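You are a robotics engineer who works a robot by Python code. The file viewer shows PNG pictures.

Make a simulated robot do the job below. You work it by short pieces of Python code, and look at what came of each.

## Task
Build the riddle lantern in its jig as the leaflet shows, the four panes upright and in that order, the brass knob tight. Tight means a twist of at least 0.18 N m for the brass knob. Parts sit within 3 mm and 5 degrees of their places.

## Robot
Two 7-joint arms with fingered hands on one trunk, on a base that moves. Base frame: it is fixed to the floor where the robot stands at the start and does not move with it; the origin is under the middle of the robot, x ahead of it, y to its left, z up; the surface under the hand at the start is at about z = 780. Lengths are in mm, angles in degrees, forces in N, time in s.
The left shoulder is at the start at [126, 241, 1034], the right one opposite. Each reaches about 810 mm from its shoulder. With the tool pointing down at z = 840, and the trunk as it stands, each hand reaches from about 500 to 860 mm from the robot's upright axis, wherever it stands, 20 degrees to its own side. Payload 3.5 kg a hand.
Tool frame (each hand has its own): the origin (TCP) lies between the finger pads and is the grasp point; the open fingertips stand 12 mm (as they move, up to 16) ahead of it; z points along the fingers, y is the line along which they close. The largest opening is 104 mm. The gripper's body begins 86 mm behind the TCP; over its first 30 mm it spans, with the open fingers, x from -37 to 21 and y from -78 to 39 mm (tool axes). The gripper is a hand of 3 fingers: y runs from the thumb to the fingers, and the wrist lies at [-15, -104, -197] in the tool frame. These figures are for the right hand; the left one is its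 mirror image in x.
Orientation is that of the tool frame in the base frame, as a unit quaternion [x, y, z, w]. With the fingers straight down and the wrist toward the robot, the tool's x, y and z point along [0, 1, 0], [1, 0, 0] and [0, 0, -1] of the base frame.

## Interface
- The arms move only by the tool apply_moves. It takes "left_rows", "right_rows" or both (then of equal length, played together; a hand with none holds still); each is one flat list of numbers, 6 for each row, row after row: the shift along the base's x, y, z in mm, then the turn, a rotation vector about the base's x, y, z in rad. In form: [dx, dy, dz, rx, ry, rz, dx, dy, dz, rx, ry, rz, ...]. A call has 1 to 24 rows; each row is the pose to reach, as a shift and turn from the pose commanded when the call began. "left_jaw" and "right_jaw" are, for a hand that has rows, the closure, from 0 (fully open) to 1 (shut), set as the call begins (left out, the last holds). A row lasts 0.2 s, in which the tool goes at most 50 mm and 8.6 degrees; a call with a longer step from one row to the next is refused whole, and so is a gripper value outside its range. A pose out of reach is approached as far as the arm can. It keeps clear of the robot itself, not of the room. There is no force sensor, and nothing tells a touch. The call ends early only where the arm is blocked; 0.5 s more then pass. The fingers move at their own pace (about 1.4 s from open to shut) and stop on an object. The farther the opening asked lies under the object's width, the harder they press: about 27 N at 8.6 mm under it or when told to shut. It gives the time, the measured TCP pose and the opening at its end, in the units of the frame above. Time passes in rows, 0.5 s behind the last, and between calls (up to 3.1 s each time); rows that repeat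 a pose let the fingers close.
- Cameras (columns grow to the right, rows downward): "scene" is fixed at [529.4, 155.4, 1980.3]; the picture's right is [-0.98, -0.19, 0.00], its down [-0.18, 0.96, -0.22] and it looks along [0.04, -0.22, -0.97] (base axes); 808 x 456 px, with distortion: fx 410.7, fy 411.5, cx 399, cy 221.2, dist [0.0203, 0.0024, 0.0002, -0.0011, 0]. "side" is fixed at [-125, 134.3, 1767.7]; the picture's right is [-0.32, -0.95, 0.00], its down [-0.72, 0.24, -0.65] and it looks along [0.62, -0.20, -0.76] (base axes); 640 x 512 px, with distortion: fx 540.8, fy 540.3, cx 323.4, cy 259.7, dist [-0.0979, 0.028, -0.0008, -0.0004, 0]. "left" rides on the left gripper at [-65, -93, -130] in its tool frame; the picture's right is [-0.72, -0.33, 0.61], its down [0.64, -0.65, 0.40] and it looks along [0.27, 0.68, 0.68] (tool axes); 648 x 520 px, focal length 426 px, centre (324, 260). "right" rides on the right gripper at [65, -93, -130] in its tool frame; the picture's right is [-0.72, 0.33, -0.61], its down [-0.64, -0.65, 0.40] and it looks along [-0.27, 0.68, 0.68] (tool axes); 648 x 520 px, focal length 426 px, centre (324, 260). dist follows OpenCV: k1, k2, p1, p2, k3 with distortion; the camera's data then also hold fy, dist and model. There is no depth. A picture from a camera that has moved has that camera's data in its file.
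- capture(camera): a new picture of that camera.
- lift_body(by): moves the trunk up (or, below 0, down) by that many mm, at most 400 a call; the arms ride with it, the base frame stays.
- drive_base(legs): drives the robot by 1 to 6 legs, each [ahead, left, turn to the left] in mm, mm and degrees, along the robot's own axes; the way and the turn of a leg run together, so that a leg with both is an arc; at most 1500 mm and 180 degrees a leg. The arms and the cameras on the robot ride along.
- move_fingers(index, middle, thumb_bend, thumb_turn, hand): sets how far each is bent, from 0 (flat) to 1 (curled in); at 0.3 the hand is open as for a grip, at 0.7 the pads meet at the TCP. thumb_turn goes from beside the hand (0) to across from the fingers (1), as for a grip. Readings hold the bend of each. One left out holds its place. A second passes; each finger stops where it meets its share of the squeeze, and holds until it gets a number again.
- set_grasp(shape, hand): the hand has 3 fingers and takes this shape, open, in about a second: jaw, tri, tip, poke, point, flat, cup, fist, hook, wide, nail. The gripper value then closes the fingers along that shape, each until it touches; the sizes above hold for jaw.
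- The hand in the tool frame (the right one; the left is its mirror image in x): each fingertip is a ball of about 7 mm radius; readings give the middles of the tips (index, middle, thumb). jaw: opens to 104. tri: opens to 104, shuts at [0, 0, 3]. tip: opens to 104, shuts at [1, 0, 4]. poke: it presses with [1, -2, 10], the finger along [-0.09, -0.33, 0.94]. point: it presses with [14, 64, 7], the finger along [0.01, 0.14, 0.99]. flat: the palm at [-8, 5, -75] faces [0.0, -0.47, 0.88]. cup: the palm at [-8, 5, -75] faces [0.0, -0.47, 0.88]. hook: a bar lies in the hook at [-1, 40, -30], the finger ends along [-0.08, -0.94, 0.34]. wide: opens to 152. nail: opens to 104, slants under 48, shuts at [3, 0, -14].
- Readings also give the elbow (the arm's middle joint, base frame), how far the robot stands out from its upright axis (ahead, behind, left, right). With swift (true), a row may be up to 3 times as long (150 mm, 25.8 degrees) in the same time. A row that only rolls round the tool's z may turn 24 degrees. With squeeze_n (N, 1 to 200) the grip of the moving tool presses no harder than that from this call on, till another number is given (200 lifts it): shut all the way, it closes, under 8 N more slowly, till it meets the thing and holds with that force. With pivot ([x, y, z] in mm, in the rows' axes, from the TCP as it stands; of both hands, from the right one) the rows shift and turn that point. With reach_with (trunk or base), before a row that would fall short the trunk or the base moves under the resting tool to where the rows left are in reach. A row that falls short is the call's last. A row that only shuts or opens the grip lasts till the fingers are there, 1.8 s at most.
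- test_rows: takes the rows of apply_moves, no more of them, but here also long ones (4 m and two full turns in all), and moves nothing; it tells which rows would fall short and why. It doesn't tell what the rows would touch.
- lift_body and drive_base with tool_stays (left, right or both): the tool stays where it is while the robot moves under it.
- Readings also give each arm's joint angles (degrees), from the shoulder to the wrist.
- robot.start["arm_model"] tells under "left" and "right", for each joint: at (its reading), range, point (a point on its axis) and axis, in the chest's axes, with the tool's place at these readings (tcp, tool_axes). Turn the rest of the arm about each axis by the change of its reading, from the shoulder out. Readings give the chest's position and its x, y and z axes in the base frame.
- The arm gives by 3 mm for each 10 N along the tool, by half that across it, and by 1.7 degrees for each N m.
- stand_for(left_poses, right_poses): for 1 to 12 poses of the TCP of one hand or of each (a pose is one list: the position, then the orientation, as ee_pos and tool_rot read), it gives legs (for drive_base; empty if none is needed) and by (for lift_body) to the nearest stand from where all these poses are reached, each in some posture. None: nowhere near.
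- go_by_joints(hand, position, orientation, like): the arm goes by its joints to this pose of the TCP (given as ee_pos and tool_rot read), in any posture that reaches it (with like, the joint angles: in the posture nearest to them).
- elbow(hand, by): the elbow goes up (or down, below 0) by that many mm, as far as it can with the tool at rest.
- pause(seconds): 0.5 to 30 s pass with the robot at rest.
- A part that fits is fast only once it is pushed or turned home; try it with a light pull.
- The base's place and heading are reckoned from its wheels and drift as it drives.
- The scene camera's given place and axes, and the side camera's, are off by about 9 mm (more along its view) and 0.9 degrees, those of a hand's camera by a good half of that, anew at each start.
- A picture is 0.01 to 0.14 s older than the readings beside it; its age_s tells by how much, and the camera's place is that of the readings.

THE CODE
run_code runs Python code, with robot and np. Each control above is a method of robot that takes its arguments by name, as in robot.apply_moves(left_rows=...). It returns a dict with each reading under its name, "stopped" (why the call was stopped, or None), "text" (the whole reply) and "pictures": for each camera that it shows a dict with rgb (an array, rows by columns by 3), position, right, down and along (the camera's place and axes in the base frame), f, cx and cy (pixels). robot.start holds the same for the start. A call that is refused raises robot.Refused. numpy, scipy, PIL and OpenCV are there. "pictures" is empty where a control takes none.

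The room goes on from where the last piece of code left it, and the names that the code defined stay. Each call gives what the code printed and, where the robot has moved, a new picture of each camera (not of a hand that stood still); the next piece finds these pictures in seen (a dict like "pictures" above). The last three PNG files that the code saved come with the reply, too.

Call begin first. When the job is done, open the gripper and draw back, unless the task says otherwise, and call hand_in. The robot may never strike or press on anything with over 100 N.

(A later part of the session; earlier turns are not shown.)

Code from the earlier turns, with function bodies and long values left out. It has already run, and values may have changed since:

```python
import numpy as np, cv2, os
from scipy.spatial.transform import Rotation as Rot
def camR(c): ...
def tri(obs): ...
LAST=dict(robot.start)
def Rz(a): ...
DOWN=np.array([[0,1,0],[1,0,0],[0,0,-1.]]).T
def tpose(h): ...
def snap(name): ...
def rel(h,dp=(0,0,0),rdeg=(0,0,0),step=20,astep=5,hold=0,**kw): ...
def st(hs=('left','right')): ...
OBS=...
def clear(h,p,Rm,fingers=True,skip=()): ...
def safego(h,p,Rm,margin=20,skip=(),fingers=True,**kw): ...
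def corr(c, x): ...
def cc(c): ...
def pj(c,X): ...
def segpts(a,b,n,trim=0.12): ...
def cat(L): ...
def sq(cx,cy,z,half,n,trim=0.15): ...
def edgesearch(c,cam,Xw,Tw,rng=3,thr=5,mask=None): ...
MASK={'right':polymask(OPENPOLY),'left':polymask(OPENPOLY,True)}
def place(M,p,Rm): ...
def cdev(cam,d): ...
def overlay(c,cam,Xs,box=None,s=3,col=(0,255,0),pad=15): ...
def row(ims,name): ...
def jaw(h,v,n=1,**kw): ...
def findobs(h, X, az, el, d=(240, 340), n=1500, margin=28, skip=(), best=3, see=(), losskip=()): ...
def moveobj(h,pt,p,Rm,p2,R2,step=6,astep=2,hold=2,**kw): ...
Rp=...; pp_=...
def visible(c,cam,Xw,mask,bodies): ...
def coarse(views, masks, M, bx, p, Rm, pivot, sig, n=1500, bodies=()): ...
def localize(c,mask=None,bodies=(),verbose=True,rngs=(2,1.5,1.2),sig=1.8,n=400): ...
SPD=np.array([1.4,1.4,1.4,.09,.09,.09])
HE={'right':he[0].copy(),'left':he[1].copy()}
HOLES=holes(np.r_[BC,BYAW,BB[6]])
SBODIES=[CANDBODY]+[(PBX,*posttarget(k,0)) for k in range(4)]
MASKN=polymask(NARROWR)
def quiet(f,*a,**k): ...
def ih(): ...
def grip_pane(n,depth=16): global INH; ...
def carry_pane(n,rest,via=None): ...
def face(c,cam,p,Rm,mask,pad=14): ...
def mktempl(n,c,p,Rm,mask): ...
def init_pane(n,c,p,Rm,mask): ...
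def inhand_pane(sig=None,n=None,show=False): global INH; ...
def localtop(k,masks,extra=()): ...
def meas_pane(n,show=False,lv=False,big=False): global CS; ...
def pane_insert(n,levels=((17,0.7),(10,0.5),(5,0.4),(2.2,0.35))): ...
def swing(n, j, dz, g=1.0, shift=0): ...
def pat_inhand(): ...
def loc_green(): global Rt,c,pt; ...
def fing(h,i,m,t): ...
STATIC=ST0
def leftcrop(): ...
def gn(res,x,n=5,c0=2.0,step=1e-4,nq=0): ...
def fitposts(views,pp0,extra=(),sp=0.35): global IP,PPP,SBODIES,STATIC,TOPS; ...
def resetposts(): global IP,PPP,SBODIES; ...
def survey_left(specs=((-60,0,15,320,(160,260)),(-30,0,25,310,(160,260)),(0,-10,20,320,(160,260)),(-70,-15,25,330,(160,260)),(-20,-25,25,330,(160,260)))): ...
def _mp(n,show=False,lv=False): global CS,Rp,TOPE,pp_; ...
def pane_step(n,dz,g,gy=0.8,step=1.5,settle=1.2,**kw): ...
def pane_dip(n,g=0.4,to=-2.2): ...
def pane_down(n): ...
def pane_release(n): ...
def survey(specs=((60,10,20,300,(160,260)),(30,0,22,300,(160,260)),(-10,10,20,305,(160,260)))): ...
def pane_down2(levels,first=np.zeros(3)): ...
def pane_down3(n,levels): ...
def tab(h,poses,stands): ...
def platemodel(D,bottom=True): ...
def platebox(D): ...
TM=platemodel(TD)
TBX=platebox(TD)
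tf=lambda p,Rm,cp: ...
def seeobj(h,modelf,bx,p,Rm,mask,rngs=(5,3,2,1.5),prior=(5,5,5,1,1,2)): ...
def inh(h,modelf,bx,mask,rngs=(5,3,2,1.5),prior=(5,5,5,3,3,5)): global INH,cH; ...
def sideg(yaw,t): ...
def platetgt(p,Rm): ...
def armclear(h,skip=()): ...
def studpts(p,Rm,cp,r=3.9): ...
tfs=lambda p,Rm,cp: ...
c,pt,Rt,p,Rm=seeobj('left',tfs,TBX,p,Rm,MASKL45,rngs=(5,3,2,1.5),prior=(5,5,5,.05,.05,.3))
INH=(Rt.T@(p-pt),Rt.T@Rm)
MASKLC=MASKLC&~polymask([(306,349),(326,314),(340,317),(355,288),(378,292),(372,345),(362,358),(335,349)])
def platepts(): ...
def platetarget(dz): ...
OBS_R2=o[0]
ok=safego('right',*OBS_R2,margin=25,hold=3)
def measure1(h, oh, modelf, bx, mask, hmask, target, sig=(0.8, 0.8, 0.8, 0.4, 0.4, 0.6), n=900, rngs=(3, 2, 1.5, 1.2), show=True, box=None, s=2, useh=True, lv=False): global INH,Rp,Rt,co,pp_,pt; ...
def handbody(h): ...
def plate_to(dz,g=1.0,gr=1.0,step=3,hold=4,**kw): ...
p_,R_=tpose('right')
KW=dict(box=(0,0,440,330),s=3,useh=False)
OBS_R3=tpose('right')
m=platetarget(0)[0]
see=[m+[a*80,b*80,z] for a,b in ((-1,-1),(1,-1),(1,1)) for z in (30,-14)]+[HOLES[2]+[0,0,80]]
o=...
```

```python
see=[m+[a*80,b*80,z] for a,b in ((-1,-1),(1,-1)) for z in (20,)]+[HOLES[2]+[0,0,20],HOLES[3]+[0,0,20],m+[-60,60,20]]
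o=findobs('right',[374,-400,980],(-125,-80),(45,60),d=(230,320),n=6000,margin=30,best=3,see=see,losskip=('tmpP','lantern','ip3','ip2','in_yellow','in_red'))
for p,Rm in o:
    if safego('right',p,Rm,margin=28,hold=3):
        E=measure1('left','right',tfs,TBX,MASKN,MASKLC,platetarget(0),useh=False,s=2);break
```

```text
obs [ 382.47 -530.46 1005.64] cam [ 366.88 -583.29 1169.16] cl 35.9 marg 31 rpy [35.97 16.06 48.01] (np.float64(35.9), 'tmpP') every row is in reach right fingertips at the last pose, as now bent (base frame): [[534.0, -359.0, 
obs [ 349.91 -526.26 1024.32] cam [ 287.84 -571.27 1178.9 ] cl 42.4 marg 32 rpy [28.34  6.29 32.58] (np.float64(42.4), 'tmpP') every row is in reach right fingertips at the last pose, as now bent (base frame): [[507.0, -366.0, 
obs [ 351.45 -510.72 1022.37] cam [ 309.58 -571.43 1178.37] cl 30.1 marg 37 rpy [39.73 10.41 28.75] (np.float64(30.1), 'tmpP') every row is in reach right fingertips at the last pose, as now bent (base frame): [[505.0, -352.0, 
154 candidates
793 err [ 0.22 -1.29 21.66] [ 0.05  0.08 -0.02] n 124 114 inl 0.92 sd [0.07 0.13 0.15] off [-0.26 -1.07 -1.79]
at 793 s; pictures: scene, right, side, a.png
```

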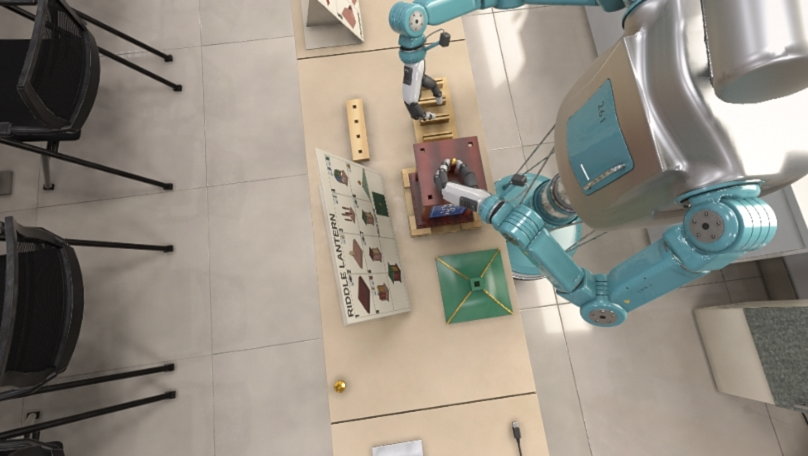

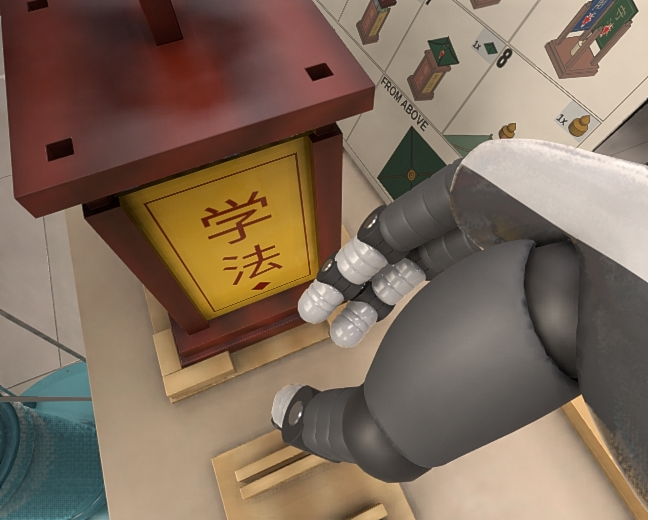

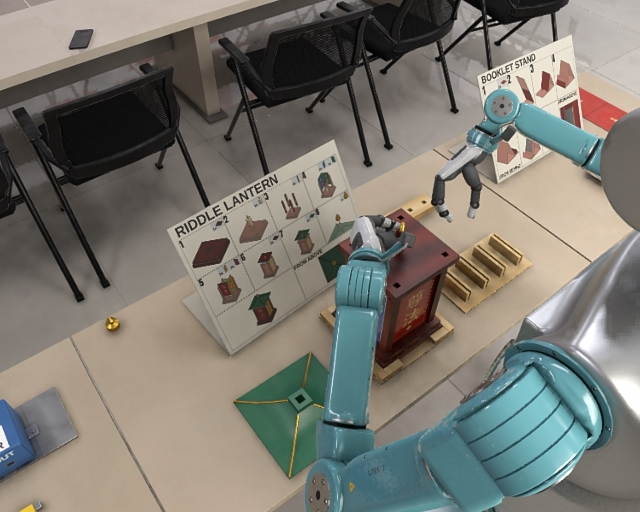

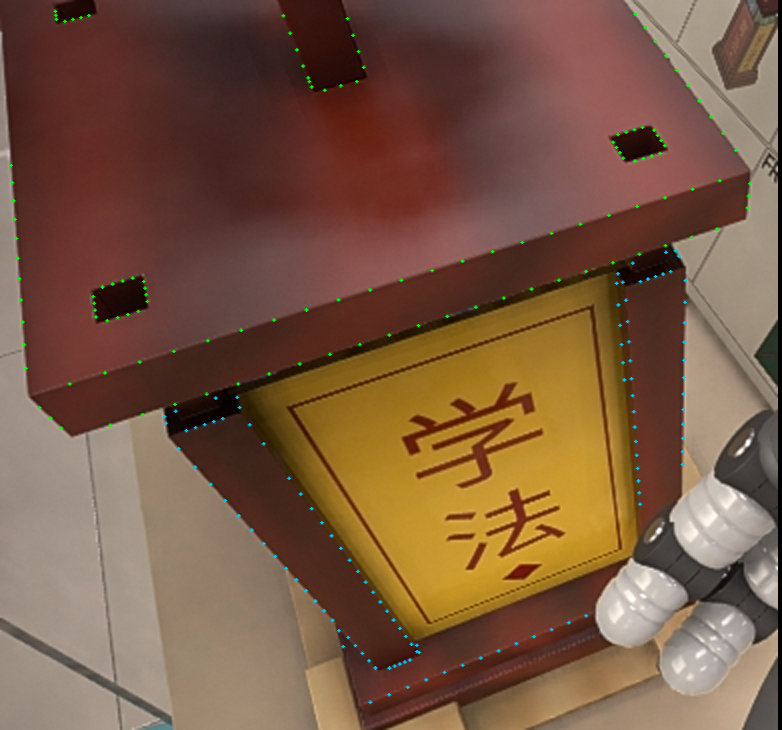

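```python
print(safego('right',*OBS_R3,margin=28,hold=3))
E=measure1('left','right',tfs,TBX,MASKN,MASKLC,platetarget(0),**KW)
E=plate_to(17.5,g=0.7,gr=0.7,step=1.5,**KW)
```

```text
True
795 err [ 0.38 -0.43 20.97] [-0.1   0.16  0.11] n 233 207 inl 0.90 sd [0.09 0.2  0.11] off [ 0.09 -0.3  -2.6 ]
797 err [ 0.22  0.1  17.27] [-0.18  0.17  0.13] n 235 196 inl 0.89 sd [0.09 0.2  0.12] off [-0.41 -1.33 -3.09]
at 797 s; pictures: scene, right, left, side, a.png
```

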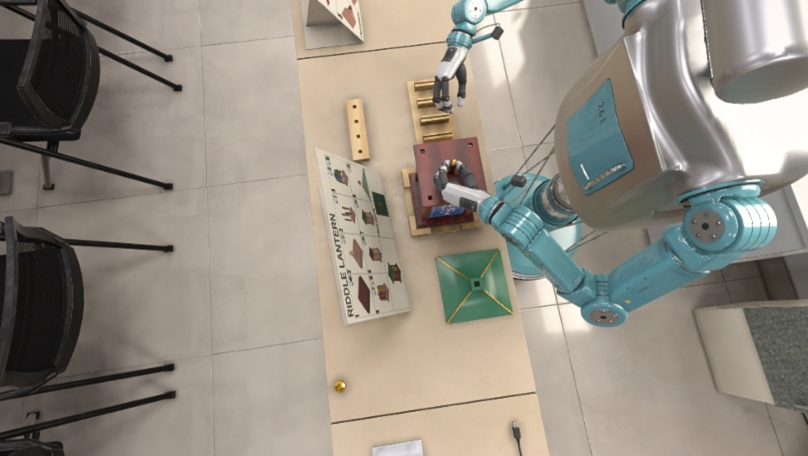

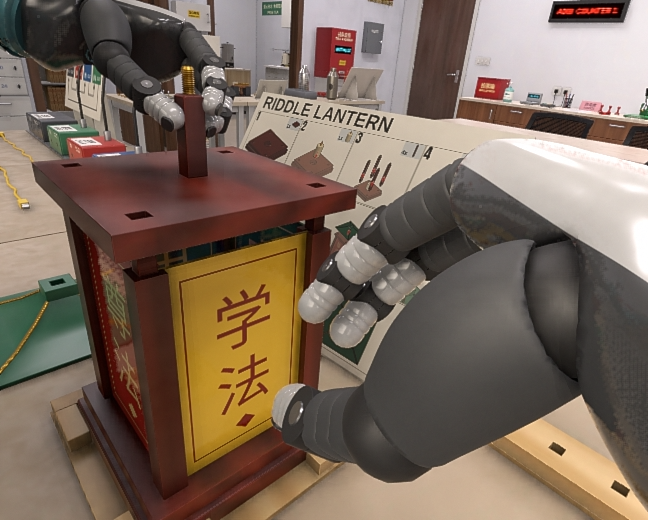

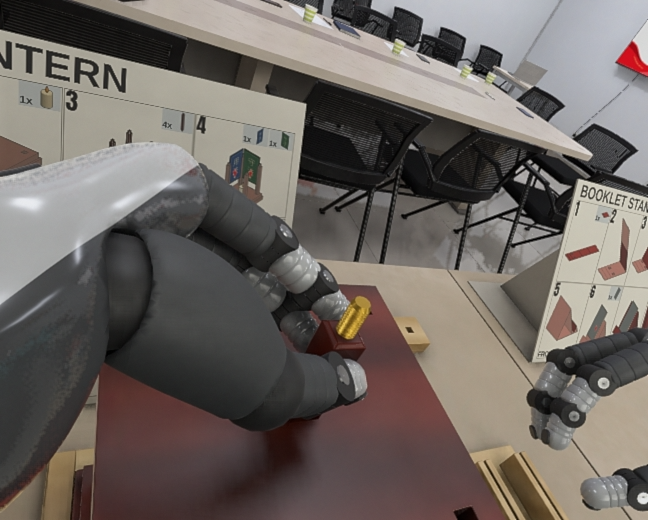

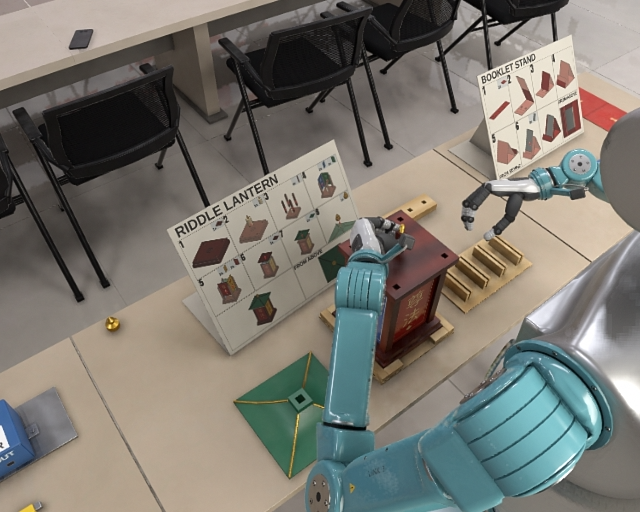

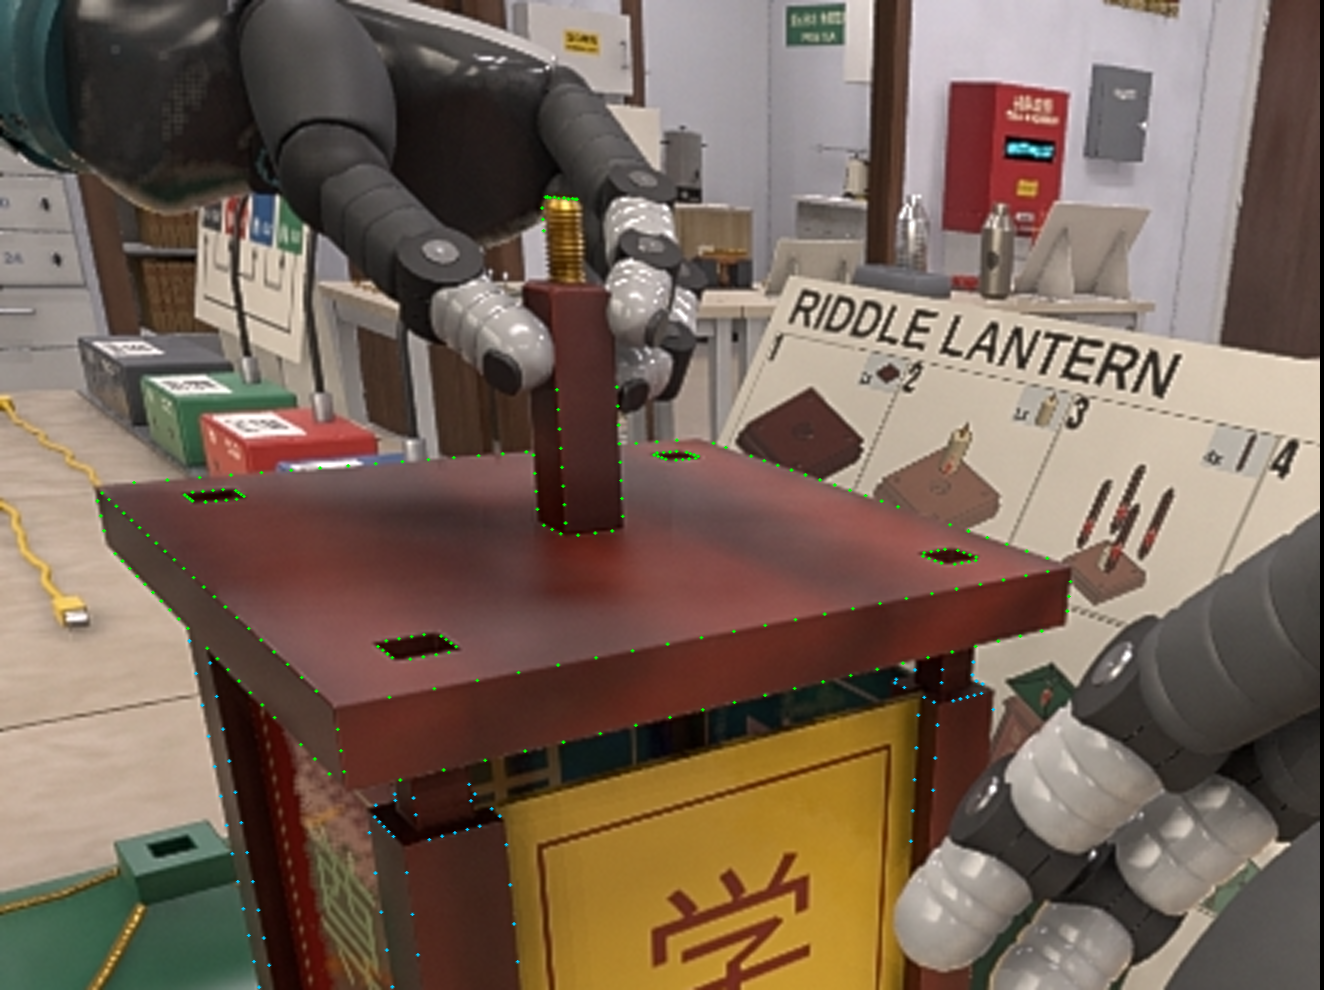

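```python
E=plate_to(10.5,g=0.3,gr=0,step=0.9,hold=3,**KW);print(LAST['left_fingertips'])
```

```text
799 err [-0.33 -0.29 10.38] [ 0.14 -0.14  0.19] n 220 170 inl 0.87 sd [0.1  0.22 0.14] off [-0.11 -1.62 -2.77]
[[-5.8, 8.3, 2.4], [11.1, 8.9, 3.3], [3.7, -15.8, 2.5]]
at 799 s; pictures: scene, left, side, a.png
```

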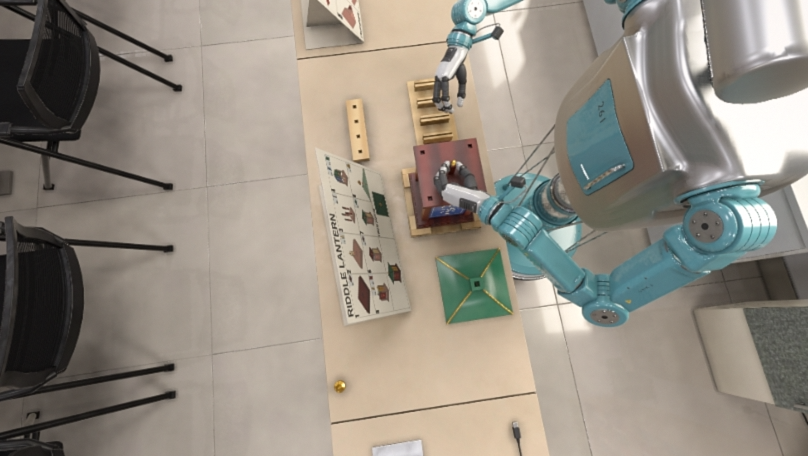

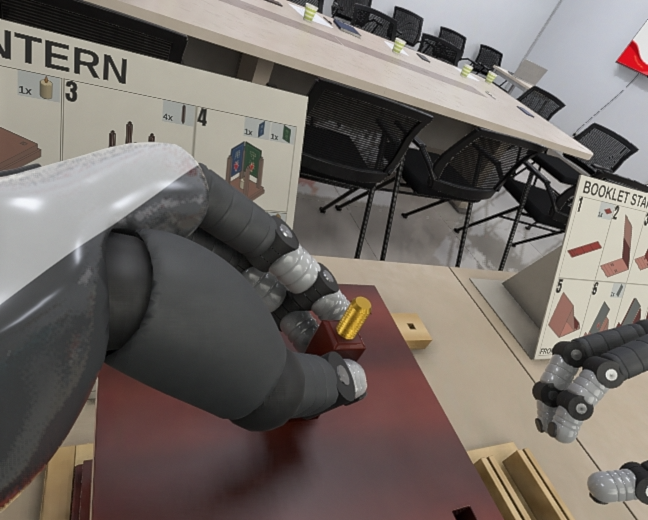

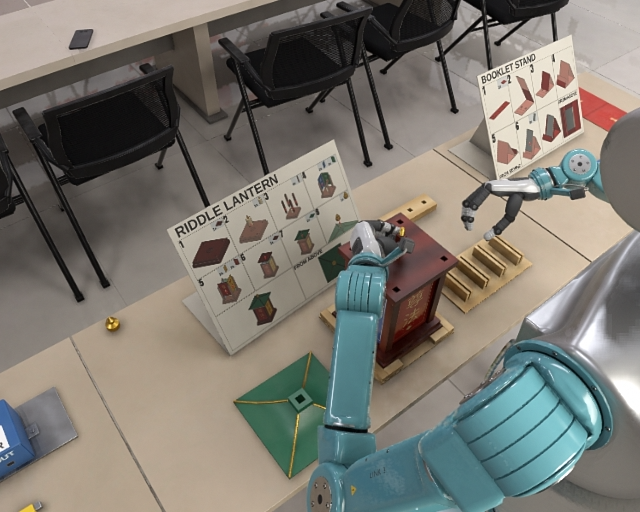

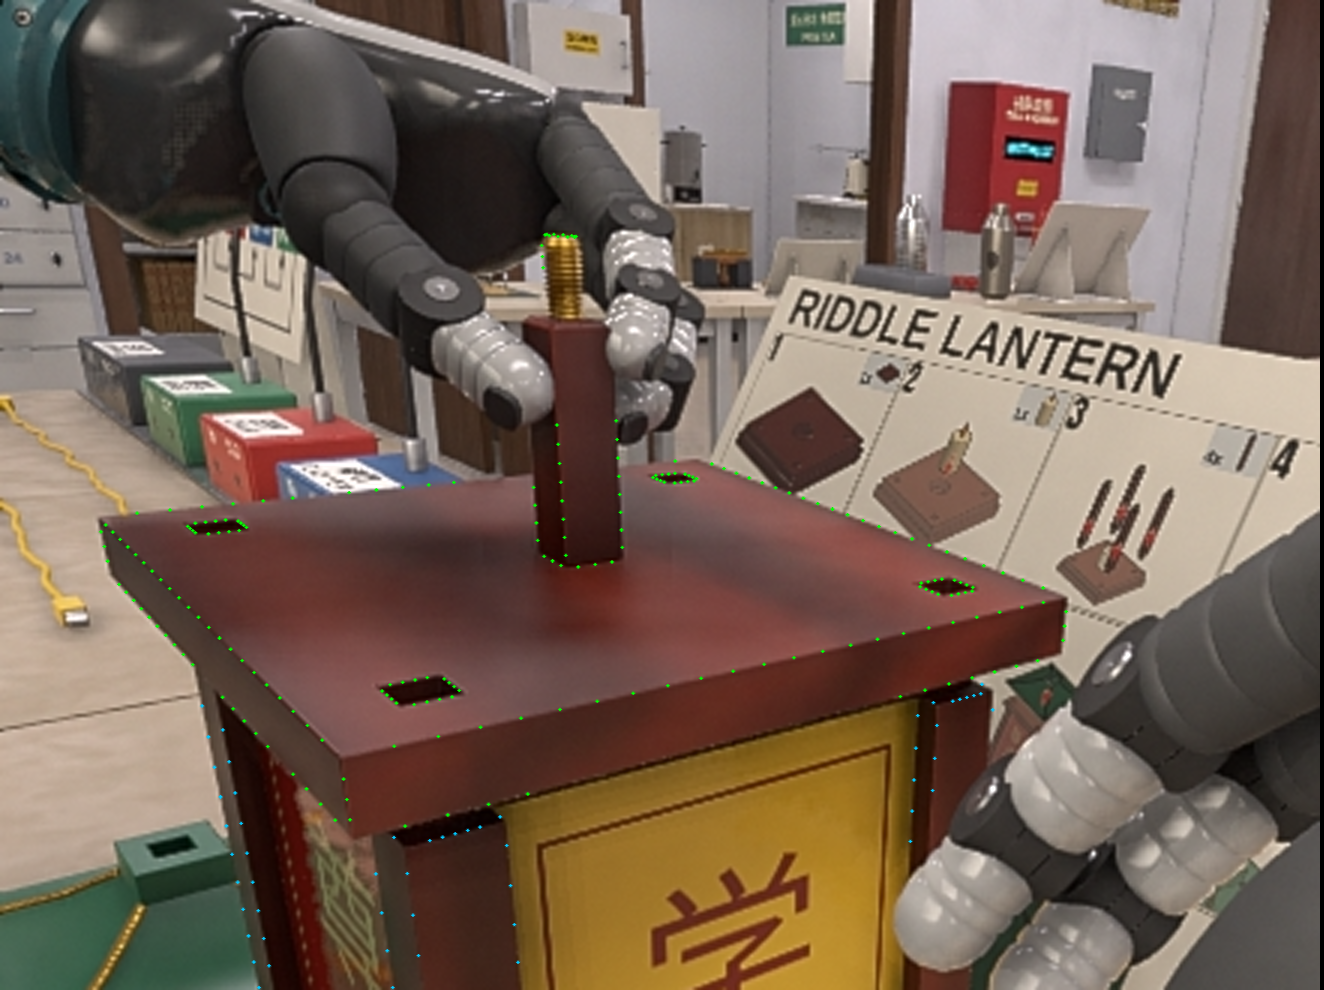

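```python
E=plate_to(4,g=0.5,gr=0,step=1.2,hold=2,**KW)
if abs(E[2]-4)<1.5 and np.abs(E[3:]).max()<0.8: E=plate_to(-0.6,g=0.4,gr=0,step=1,hold=2,**KW)
print(LAST['left_fingertips'])
```

```text
801 err [0.2  0.26 4.  ] [0.01 0.17 0.07] n 231 155 inl 0.87 sd [0.1  0.23 0.25] off [-0.62 -1.66 -3.15]
802 err [ 0.06 -0.21  0.23] [0.16 0.17 0.22] n 223 151 inl 0.83 sd [0.11 0.25 0.27] off [-0.2  -1.54 -3.12]
[[-5.8, 8.3, 2.4], [11.1, 8.9, 3.3], [3.2, -15.9, 3.0]]
at 802 s; pictures: scene, left, side, a.png
```

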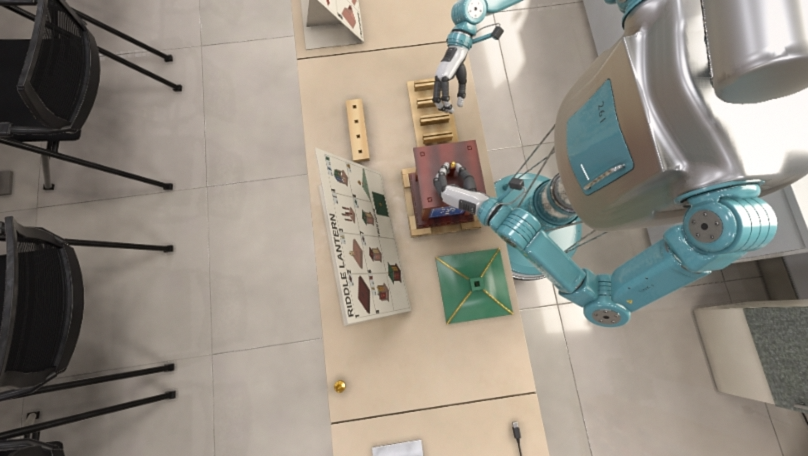

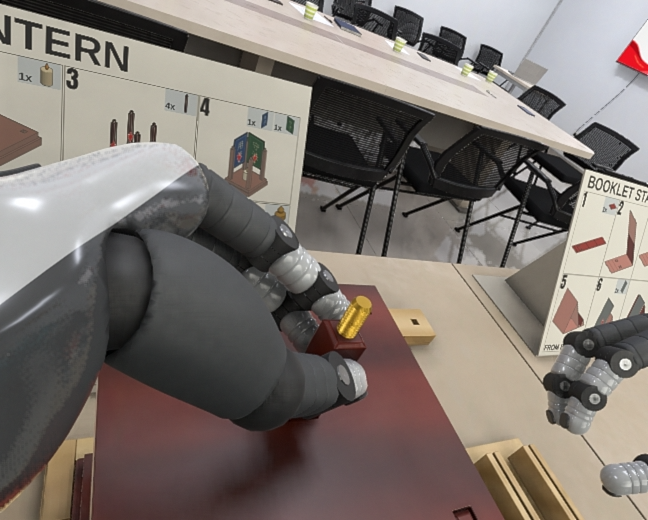

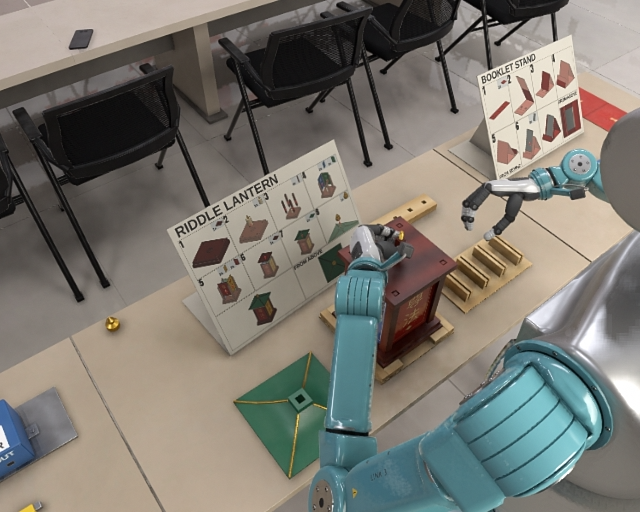

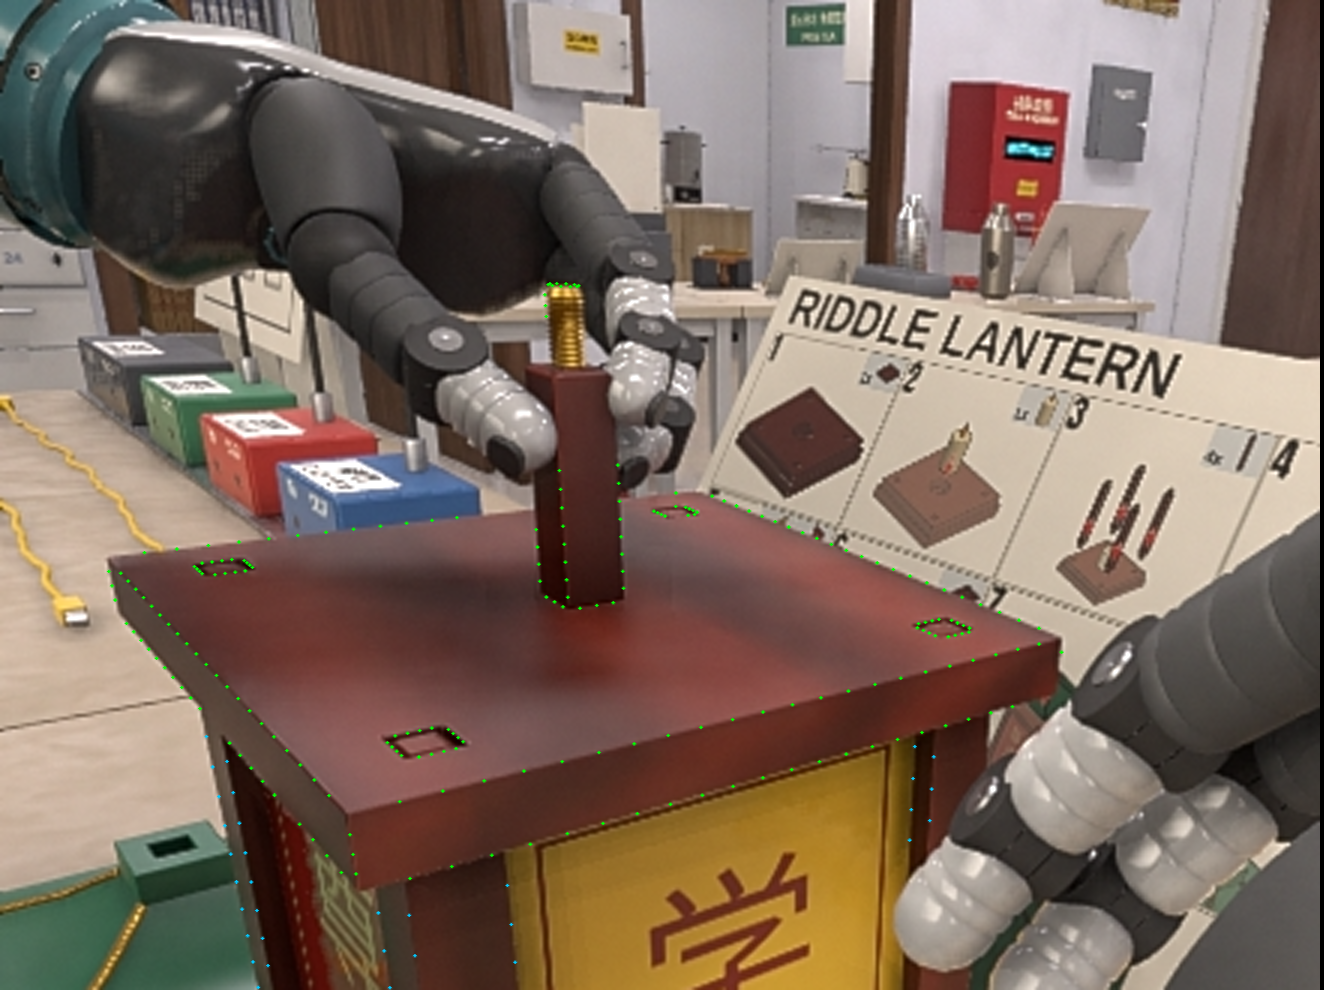

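```python
fing('left',0.55,0.55,0.55);rel('left',(0,12,25),step=6);rel('left',(0,25,50),step=12,hold=2)
INH_=INH;pt_,Rt_=tpose('left');INH=(Rt_.T@(pp_-pt_),Rt_.T@Rp);measure1.off=(np.zeros(3),np.eye(3))
E=measure1('left','right',tfs,TBX,MASKN,MASKLC,platetarget(0),**KW);PLATE=(pp_.copy(),Rp.copy());print(PLATE[0],Rot.from_matrix(Rp).as_euler('xyz',degrees=True))
OBS.pop('tmpP');OBS['plate']=((293,-432,990),(455,-270,1005));OBS['peg']=((366,-359,1005),(382,-343,1074))
```

```text
(0.55, 0.55, 0.55) gap 39.4 [[-6.2, 25.8, 3.0], [11.2, 27.7, 3.7], [5.0, -26.1, 2.5]] [0.55, 0.55, 0.57, 1.0]
806 err [ 0.19 -0.05  0.44] [ 0.17 -0.05  0.12] n 256 147 inl 0.83 sd [0.1  0.23 0.26] off [0.13 0.16 0.21]
[ 374.01 -351.21 1005.01] [  0.05   0.17 -89.32]
at 806 s; pictures: scene, left, side, a.png
```

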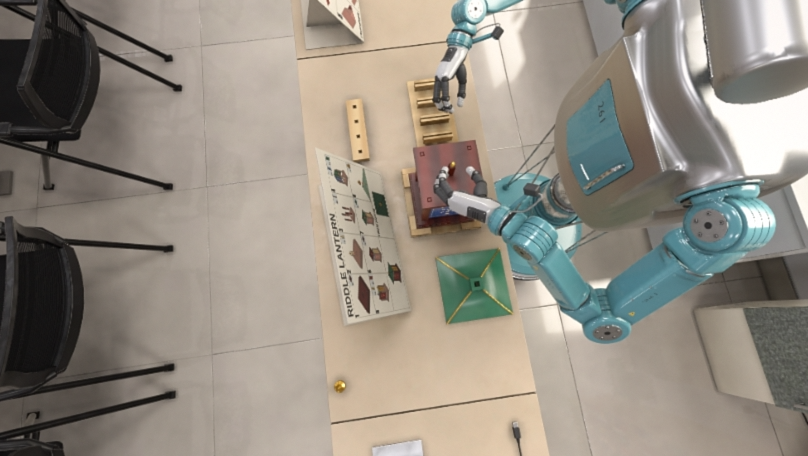

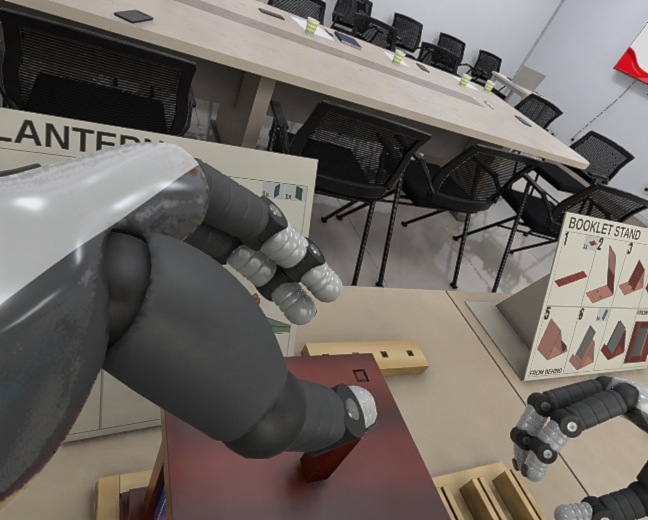

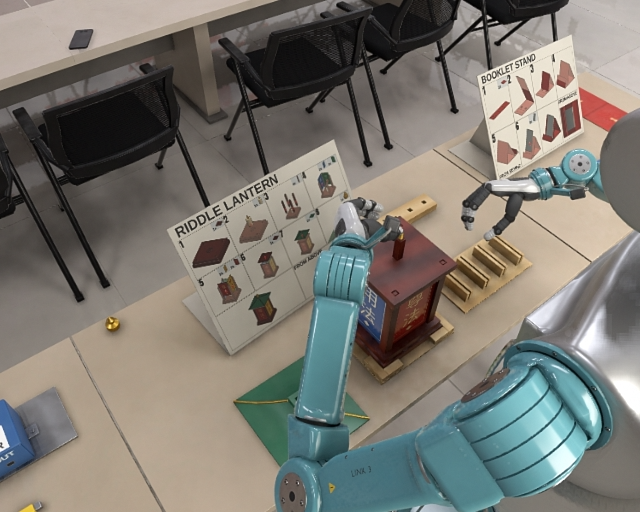

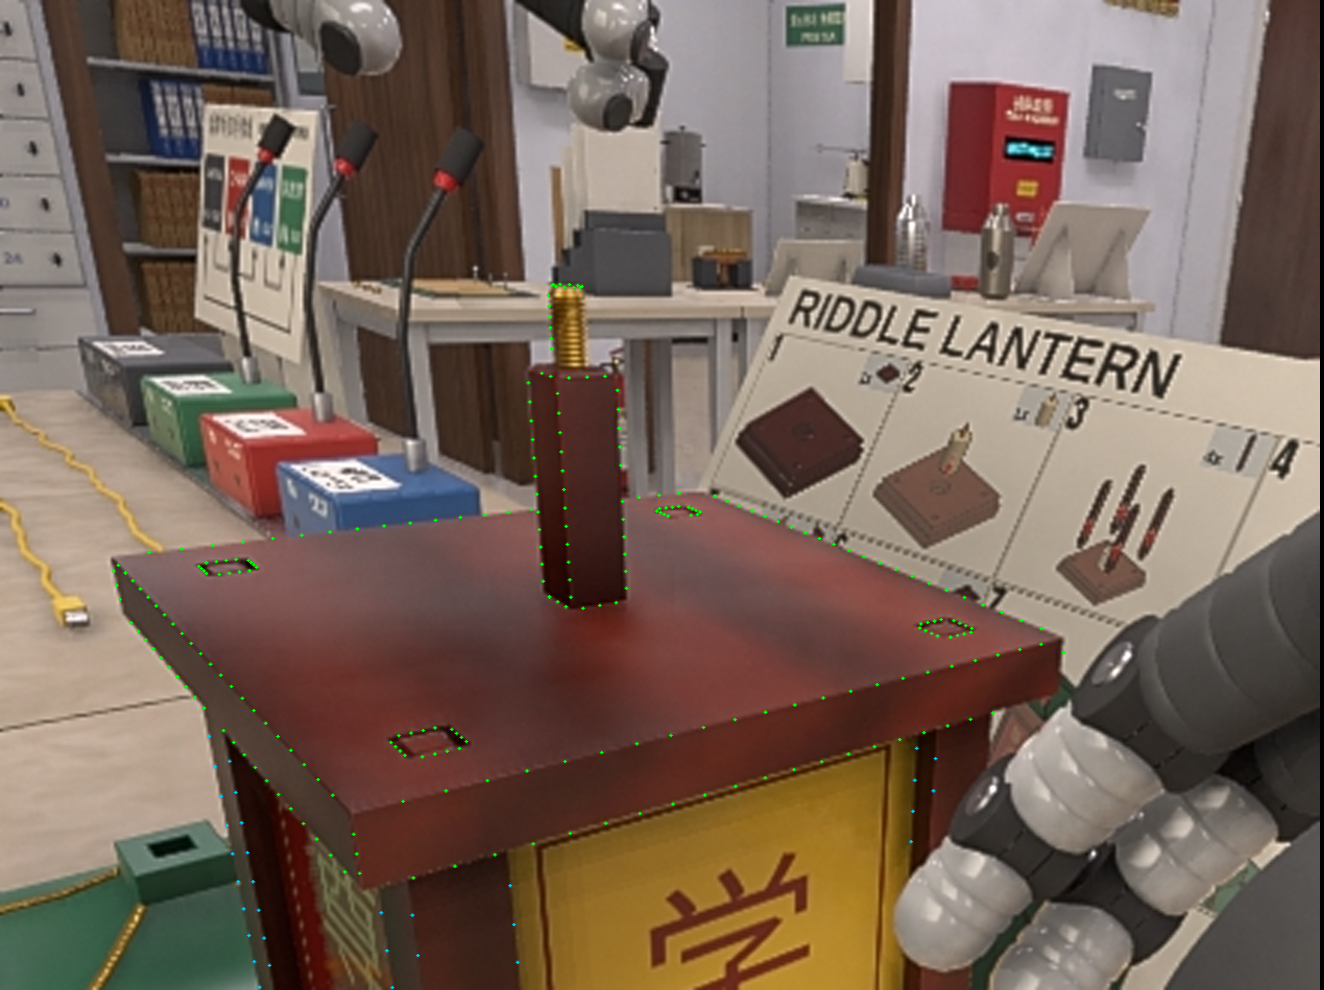

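```python
STATIC['plate']=place(TM,*PLATE);SBODIES.append((TBX,*PLATE))
ok=safego('left',[400,-200,1150],sideg(-85,55),margin=15);print(ok)
ok=ok and safego('left',[380,-100,1050],Rz(-70)@DOWN,margin=20);print(ok)
jaw('left',0,n=2);st()
RV=[];X=np.array([328,-78,810.])
for az,el,d in (((150,190),(20,32),(220,270)),((95,130),(25,40),(230,280)),((110,190),(55,75),(260,320))):
    see=[X+[a*80,b*80,-25] for a in (-1,1) for b in (-1,1) if el[0]>50]+[X+[0,0,30],X-[0,0,30]]
    o=quiet(findobs,'left',X,az,el,d=d,n=3000,margin=25,best=3,see=see,losskip=('roof',))
    for p,Rm in o:
        if quiet(safego,'left',p,Rm,hold=3): RV.append(snap('left'));print(az,el,'ok',p,armclear('left'));break
    else: print(az,el,'none',len(o))
row([c['rgb'][:,200:] for c in RV],'a.png')
```

```text
True
True
left gap 103.2 tips [[-5.7, 58.3, 3.1], [10.6, 59.1, 4.1], [0.1, -59.9, 2.0]] bend [0.3, 0.3, 0.3, 0.97]
left T [ 379.28 -101.05 1051.4 ] rpy [ -0.15  -0.43 -70.17] gap 103.2 q [44.0, 51.6, -30.0, 105.6, 87.2, -81.3, -34.4] elb [ 124.8   124.71 1155.7 ]
right T [ 332.41 -530.64 1002.4 ] rpy [ 42.3 -18.6  29.6] gap 26.9 q [4.6, 50.8, -11.6, 109.7, 105.9, -48.7, -19.6] elb [  13.05 -814.61 1095.  ]
(150, 190) (20, 32) ok [310.62 -26.51 900.14] (146, 'roof')
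(95, 130) (25, 40) ok [350.83 -12.32 912.91] (166, 'roof')
(110, 190) (55, 75) ok [306.69 -22.39 924.07] (221, 'plate')
at 820 s; pictures: scene, left, side, a.png
```

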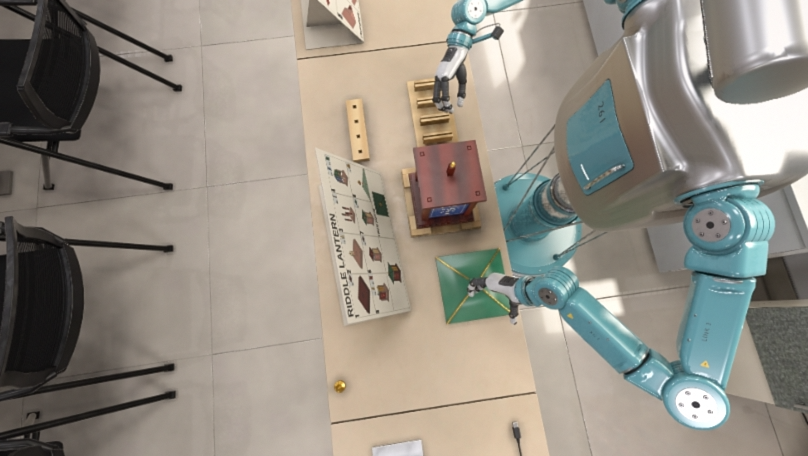

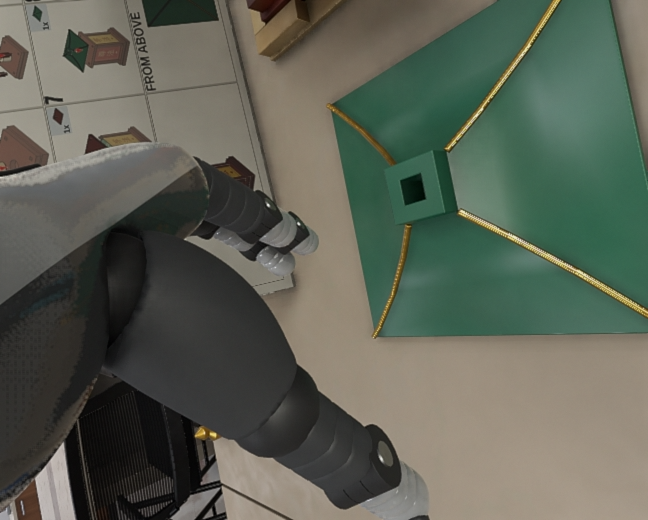

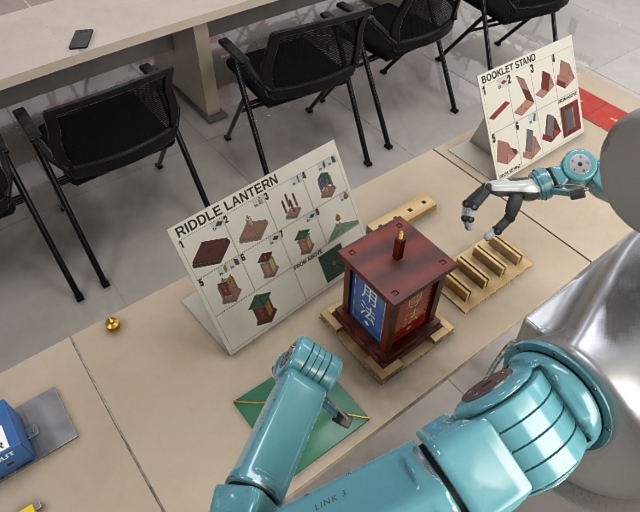

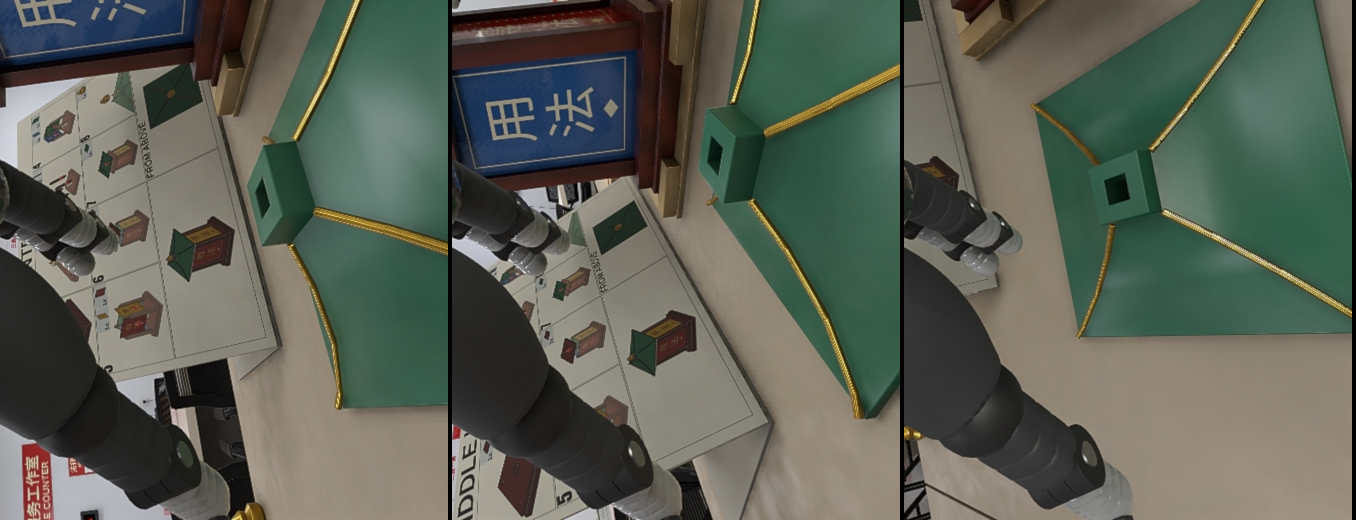

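```python
c0,c1,c2=[cc(c) for c in RV]
print(tri([(c0,(463,246)),(c1,(473,202)),(c2,(396,224))]),tri([(c0,(480,211)),(c1,(483,137)),(c2,(443,212))]),tri([(c0,(513,212)),(c1,(512,135)),(c2,(458,210))]),tri([(c0,(539,407)),(c1,(612,416)),(c2,(376,336))]),tri([(c0,(465,139)),(c1,(458,202)),(c2,(331,105))]),sep='\n')
row([cv2.resize(c['rgb'][y:y+150,x:x+130],None,fx=4,fy=4,interpolation=cv2.INTER_CUBIC) for c,(x,y) in zip(RV,((420,120),(420,80),(360,110)))],'a.png')
```

```text
(array([336.62, -68.62, 831.57]), [array([ 1. , -2.3]), array([-1.2,  0.8]), array([0.1, 1.6])])
(array([303.22, -69.85, 832.58]), [array([1.7, 0.6]), array([-1.9,  0.5]), array([ 0.4, -0.4])])
(array([303.05, -68.87, 819.42]), [array([ 1.6, -2.5]), array([-0.8, -0.5]), array([-1.2,  2.1])])
(array([412.15,  10.85, 784.67]), [array([ 2. , -1.3]), array([-3.3,  0.6]), array([0.4, 1.1])])
(array([ 414.63, -178.1 ,  785.5 ]), [array([ 1.4, -2.1]), array([-1.3,  0.4]), array([-0.3,  1.7])])
at 820 s; pictures: a.png
```

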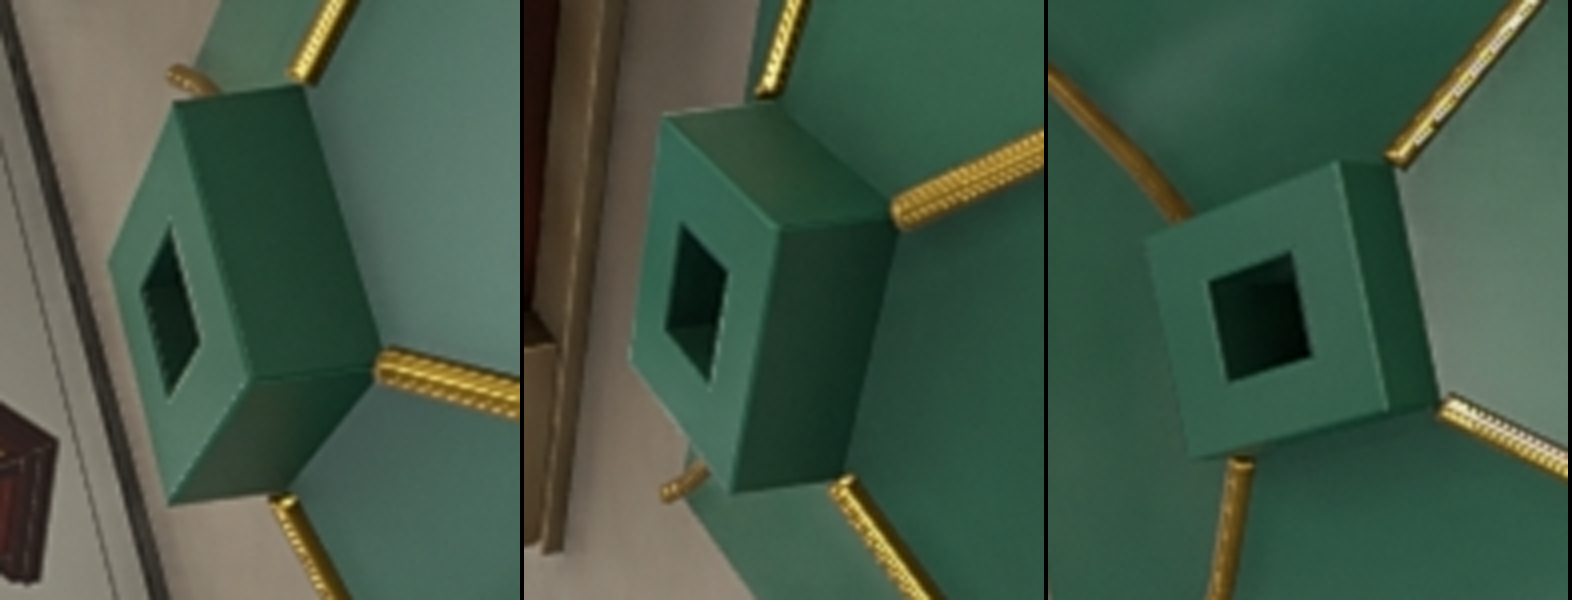

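```python
def roofmodel(D):
    wc,hc,wh,S,He,Hb=D;L=[sq(0,0,0,wc/2,8,0.1),sq(0,0,-hc,wc/2,6,0.15),sq(0,0,0,wh/2,5,0.18),sq(0,0,-He,S/2,24,0.06),sq(0,0,-Hb,S/2,24,0.06)]
    for a in (-1,1):
        for b in (-1,1): L.append(segpts((a*wc/2,b*wc/2,0),(a*wc/2,b*wc/2,-hc),4,0.18))
    return cat(L)
def roofbox(D):
    wc,hc,wh,S,He,Hb=D;B=[[[-wc/2,-wc/2,-Hb],[wc/2,wc/2,0]],[[-S/2,-S/2,-Hb],[S/2,S/2,-He]]]
    for t in np.linspace(0.1,0.9,9):
        w=wc/2+t*(S-wc)/2;z=-hc-(He-hc)*(1-(1-t)**1.4);B.append([[-w,-w,-Hb],[w,w,z]])
    return np.array(B)
x=np.r_[320,-85.7,832,1.0,33.8,14,14.6,189,48,52,np.zeros(18)]
cam0=[corr(c,HE['left']) for c in RV]
for rng in (7,5,3,2,1.5):
    po=lambda x:(x[:3],Rz(x[3]));cams=lambda x:[cdev(c0,d) for c0,d in zip(cam0,x[10:].reshape(-1,6))]
    Xw,Tw=place(roofmodel(x[4:10]),*po(x));E=[]
    for c,cam in zip(RV,cams(x)):
        q,n_,ok=edgesearch(c,cam,Xw,Tw,rng=rng,mask=MASK['left'],thr=4);E.append((q,n_,ok&visible(c,cam,Xw,MASK['left'],[(roofbox(x[4:10]),*po(x))])))
    def res(x):
        Xw=place(roofmodel(x[4:10]),*po(x))[0]
        return np.concatenate([((pj(cam,Xw[ok])-q[ok])*n_[ok]).sum(1)/0.4 for cam,(q,n_,ok) in zip(cams(x),E)]+[(x[10:].reshape(-1,6)/SPD).ravel(),[(x[9]-52)/1]])
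    x,sd_,r0=gn(res,x,3,c0=max(1.5,rng),nq=19)
print(x[:10],sd_[:10],x[10:].reshape(-1,6),(np.abs(r0)<1.5).mean(),sep='\n')
RD=x[4:10].copy();RP0=po(x);RM_=roofmodel(RD);RBX=roofbox(RD)
for c,cam in zip(RV,cams(x)): c['fit']=cam
Xw=place(RM_,*RP0)[0]
row([overlay(c,cc(c),[Xw[e[2]]],box=(320,0,648,450),s=1.6) for c,e in zip(RV,E)],'a.png')
```

```text
[321.56 -86.82 831.72   0.82  34.41  14.31  14.84 193.83  49.65  49.62]
[1.42 1.16 1.27 0.07 0.28 0.13 0.15 1.58 0.41 0.41]
[[ 0.76 -1.18 -0.2  -0.    0.05  0.  ]
 [-0.13  0.85 -0.73  0.04  0.13 -0.15]
 [-0.72  0.01 -0.12  0.    0.03 -0.02]]
0.9516483516483516
at 820 s; pictures: a.png
```

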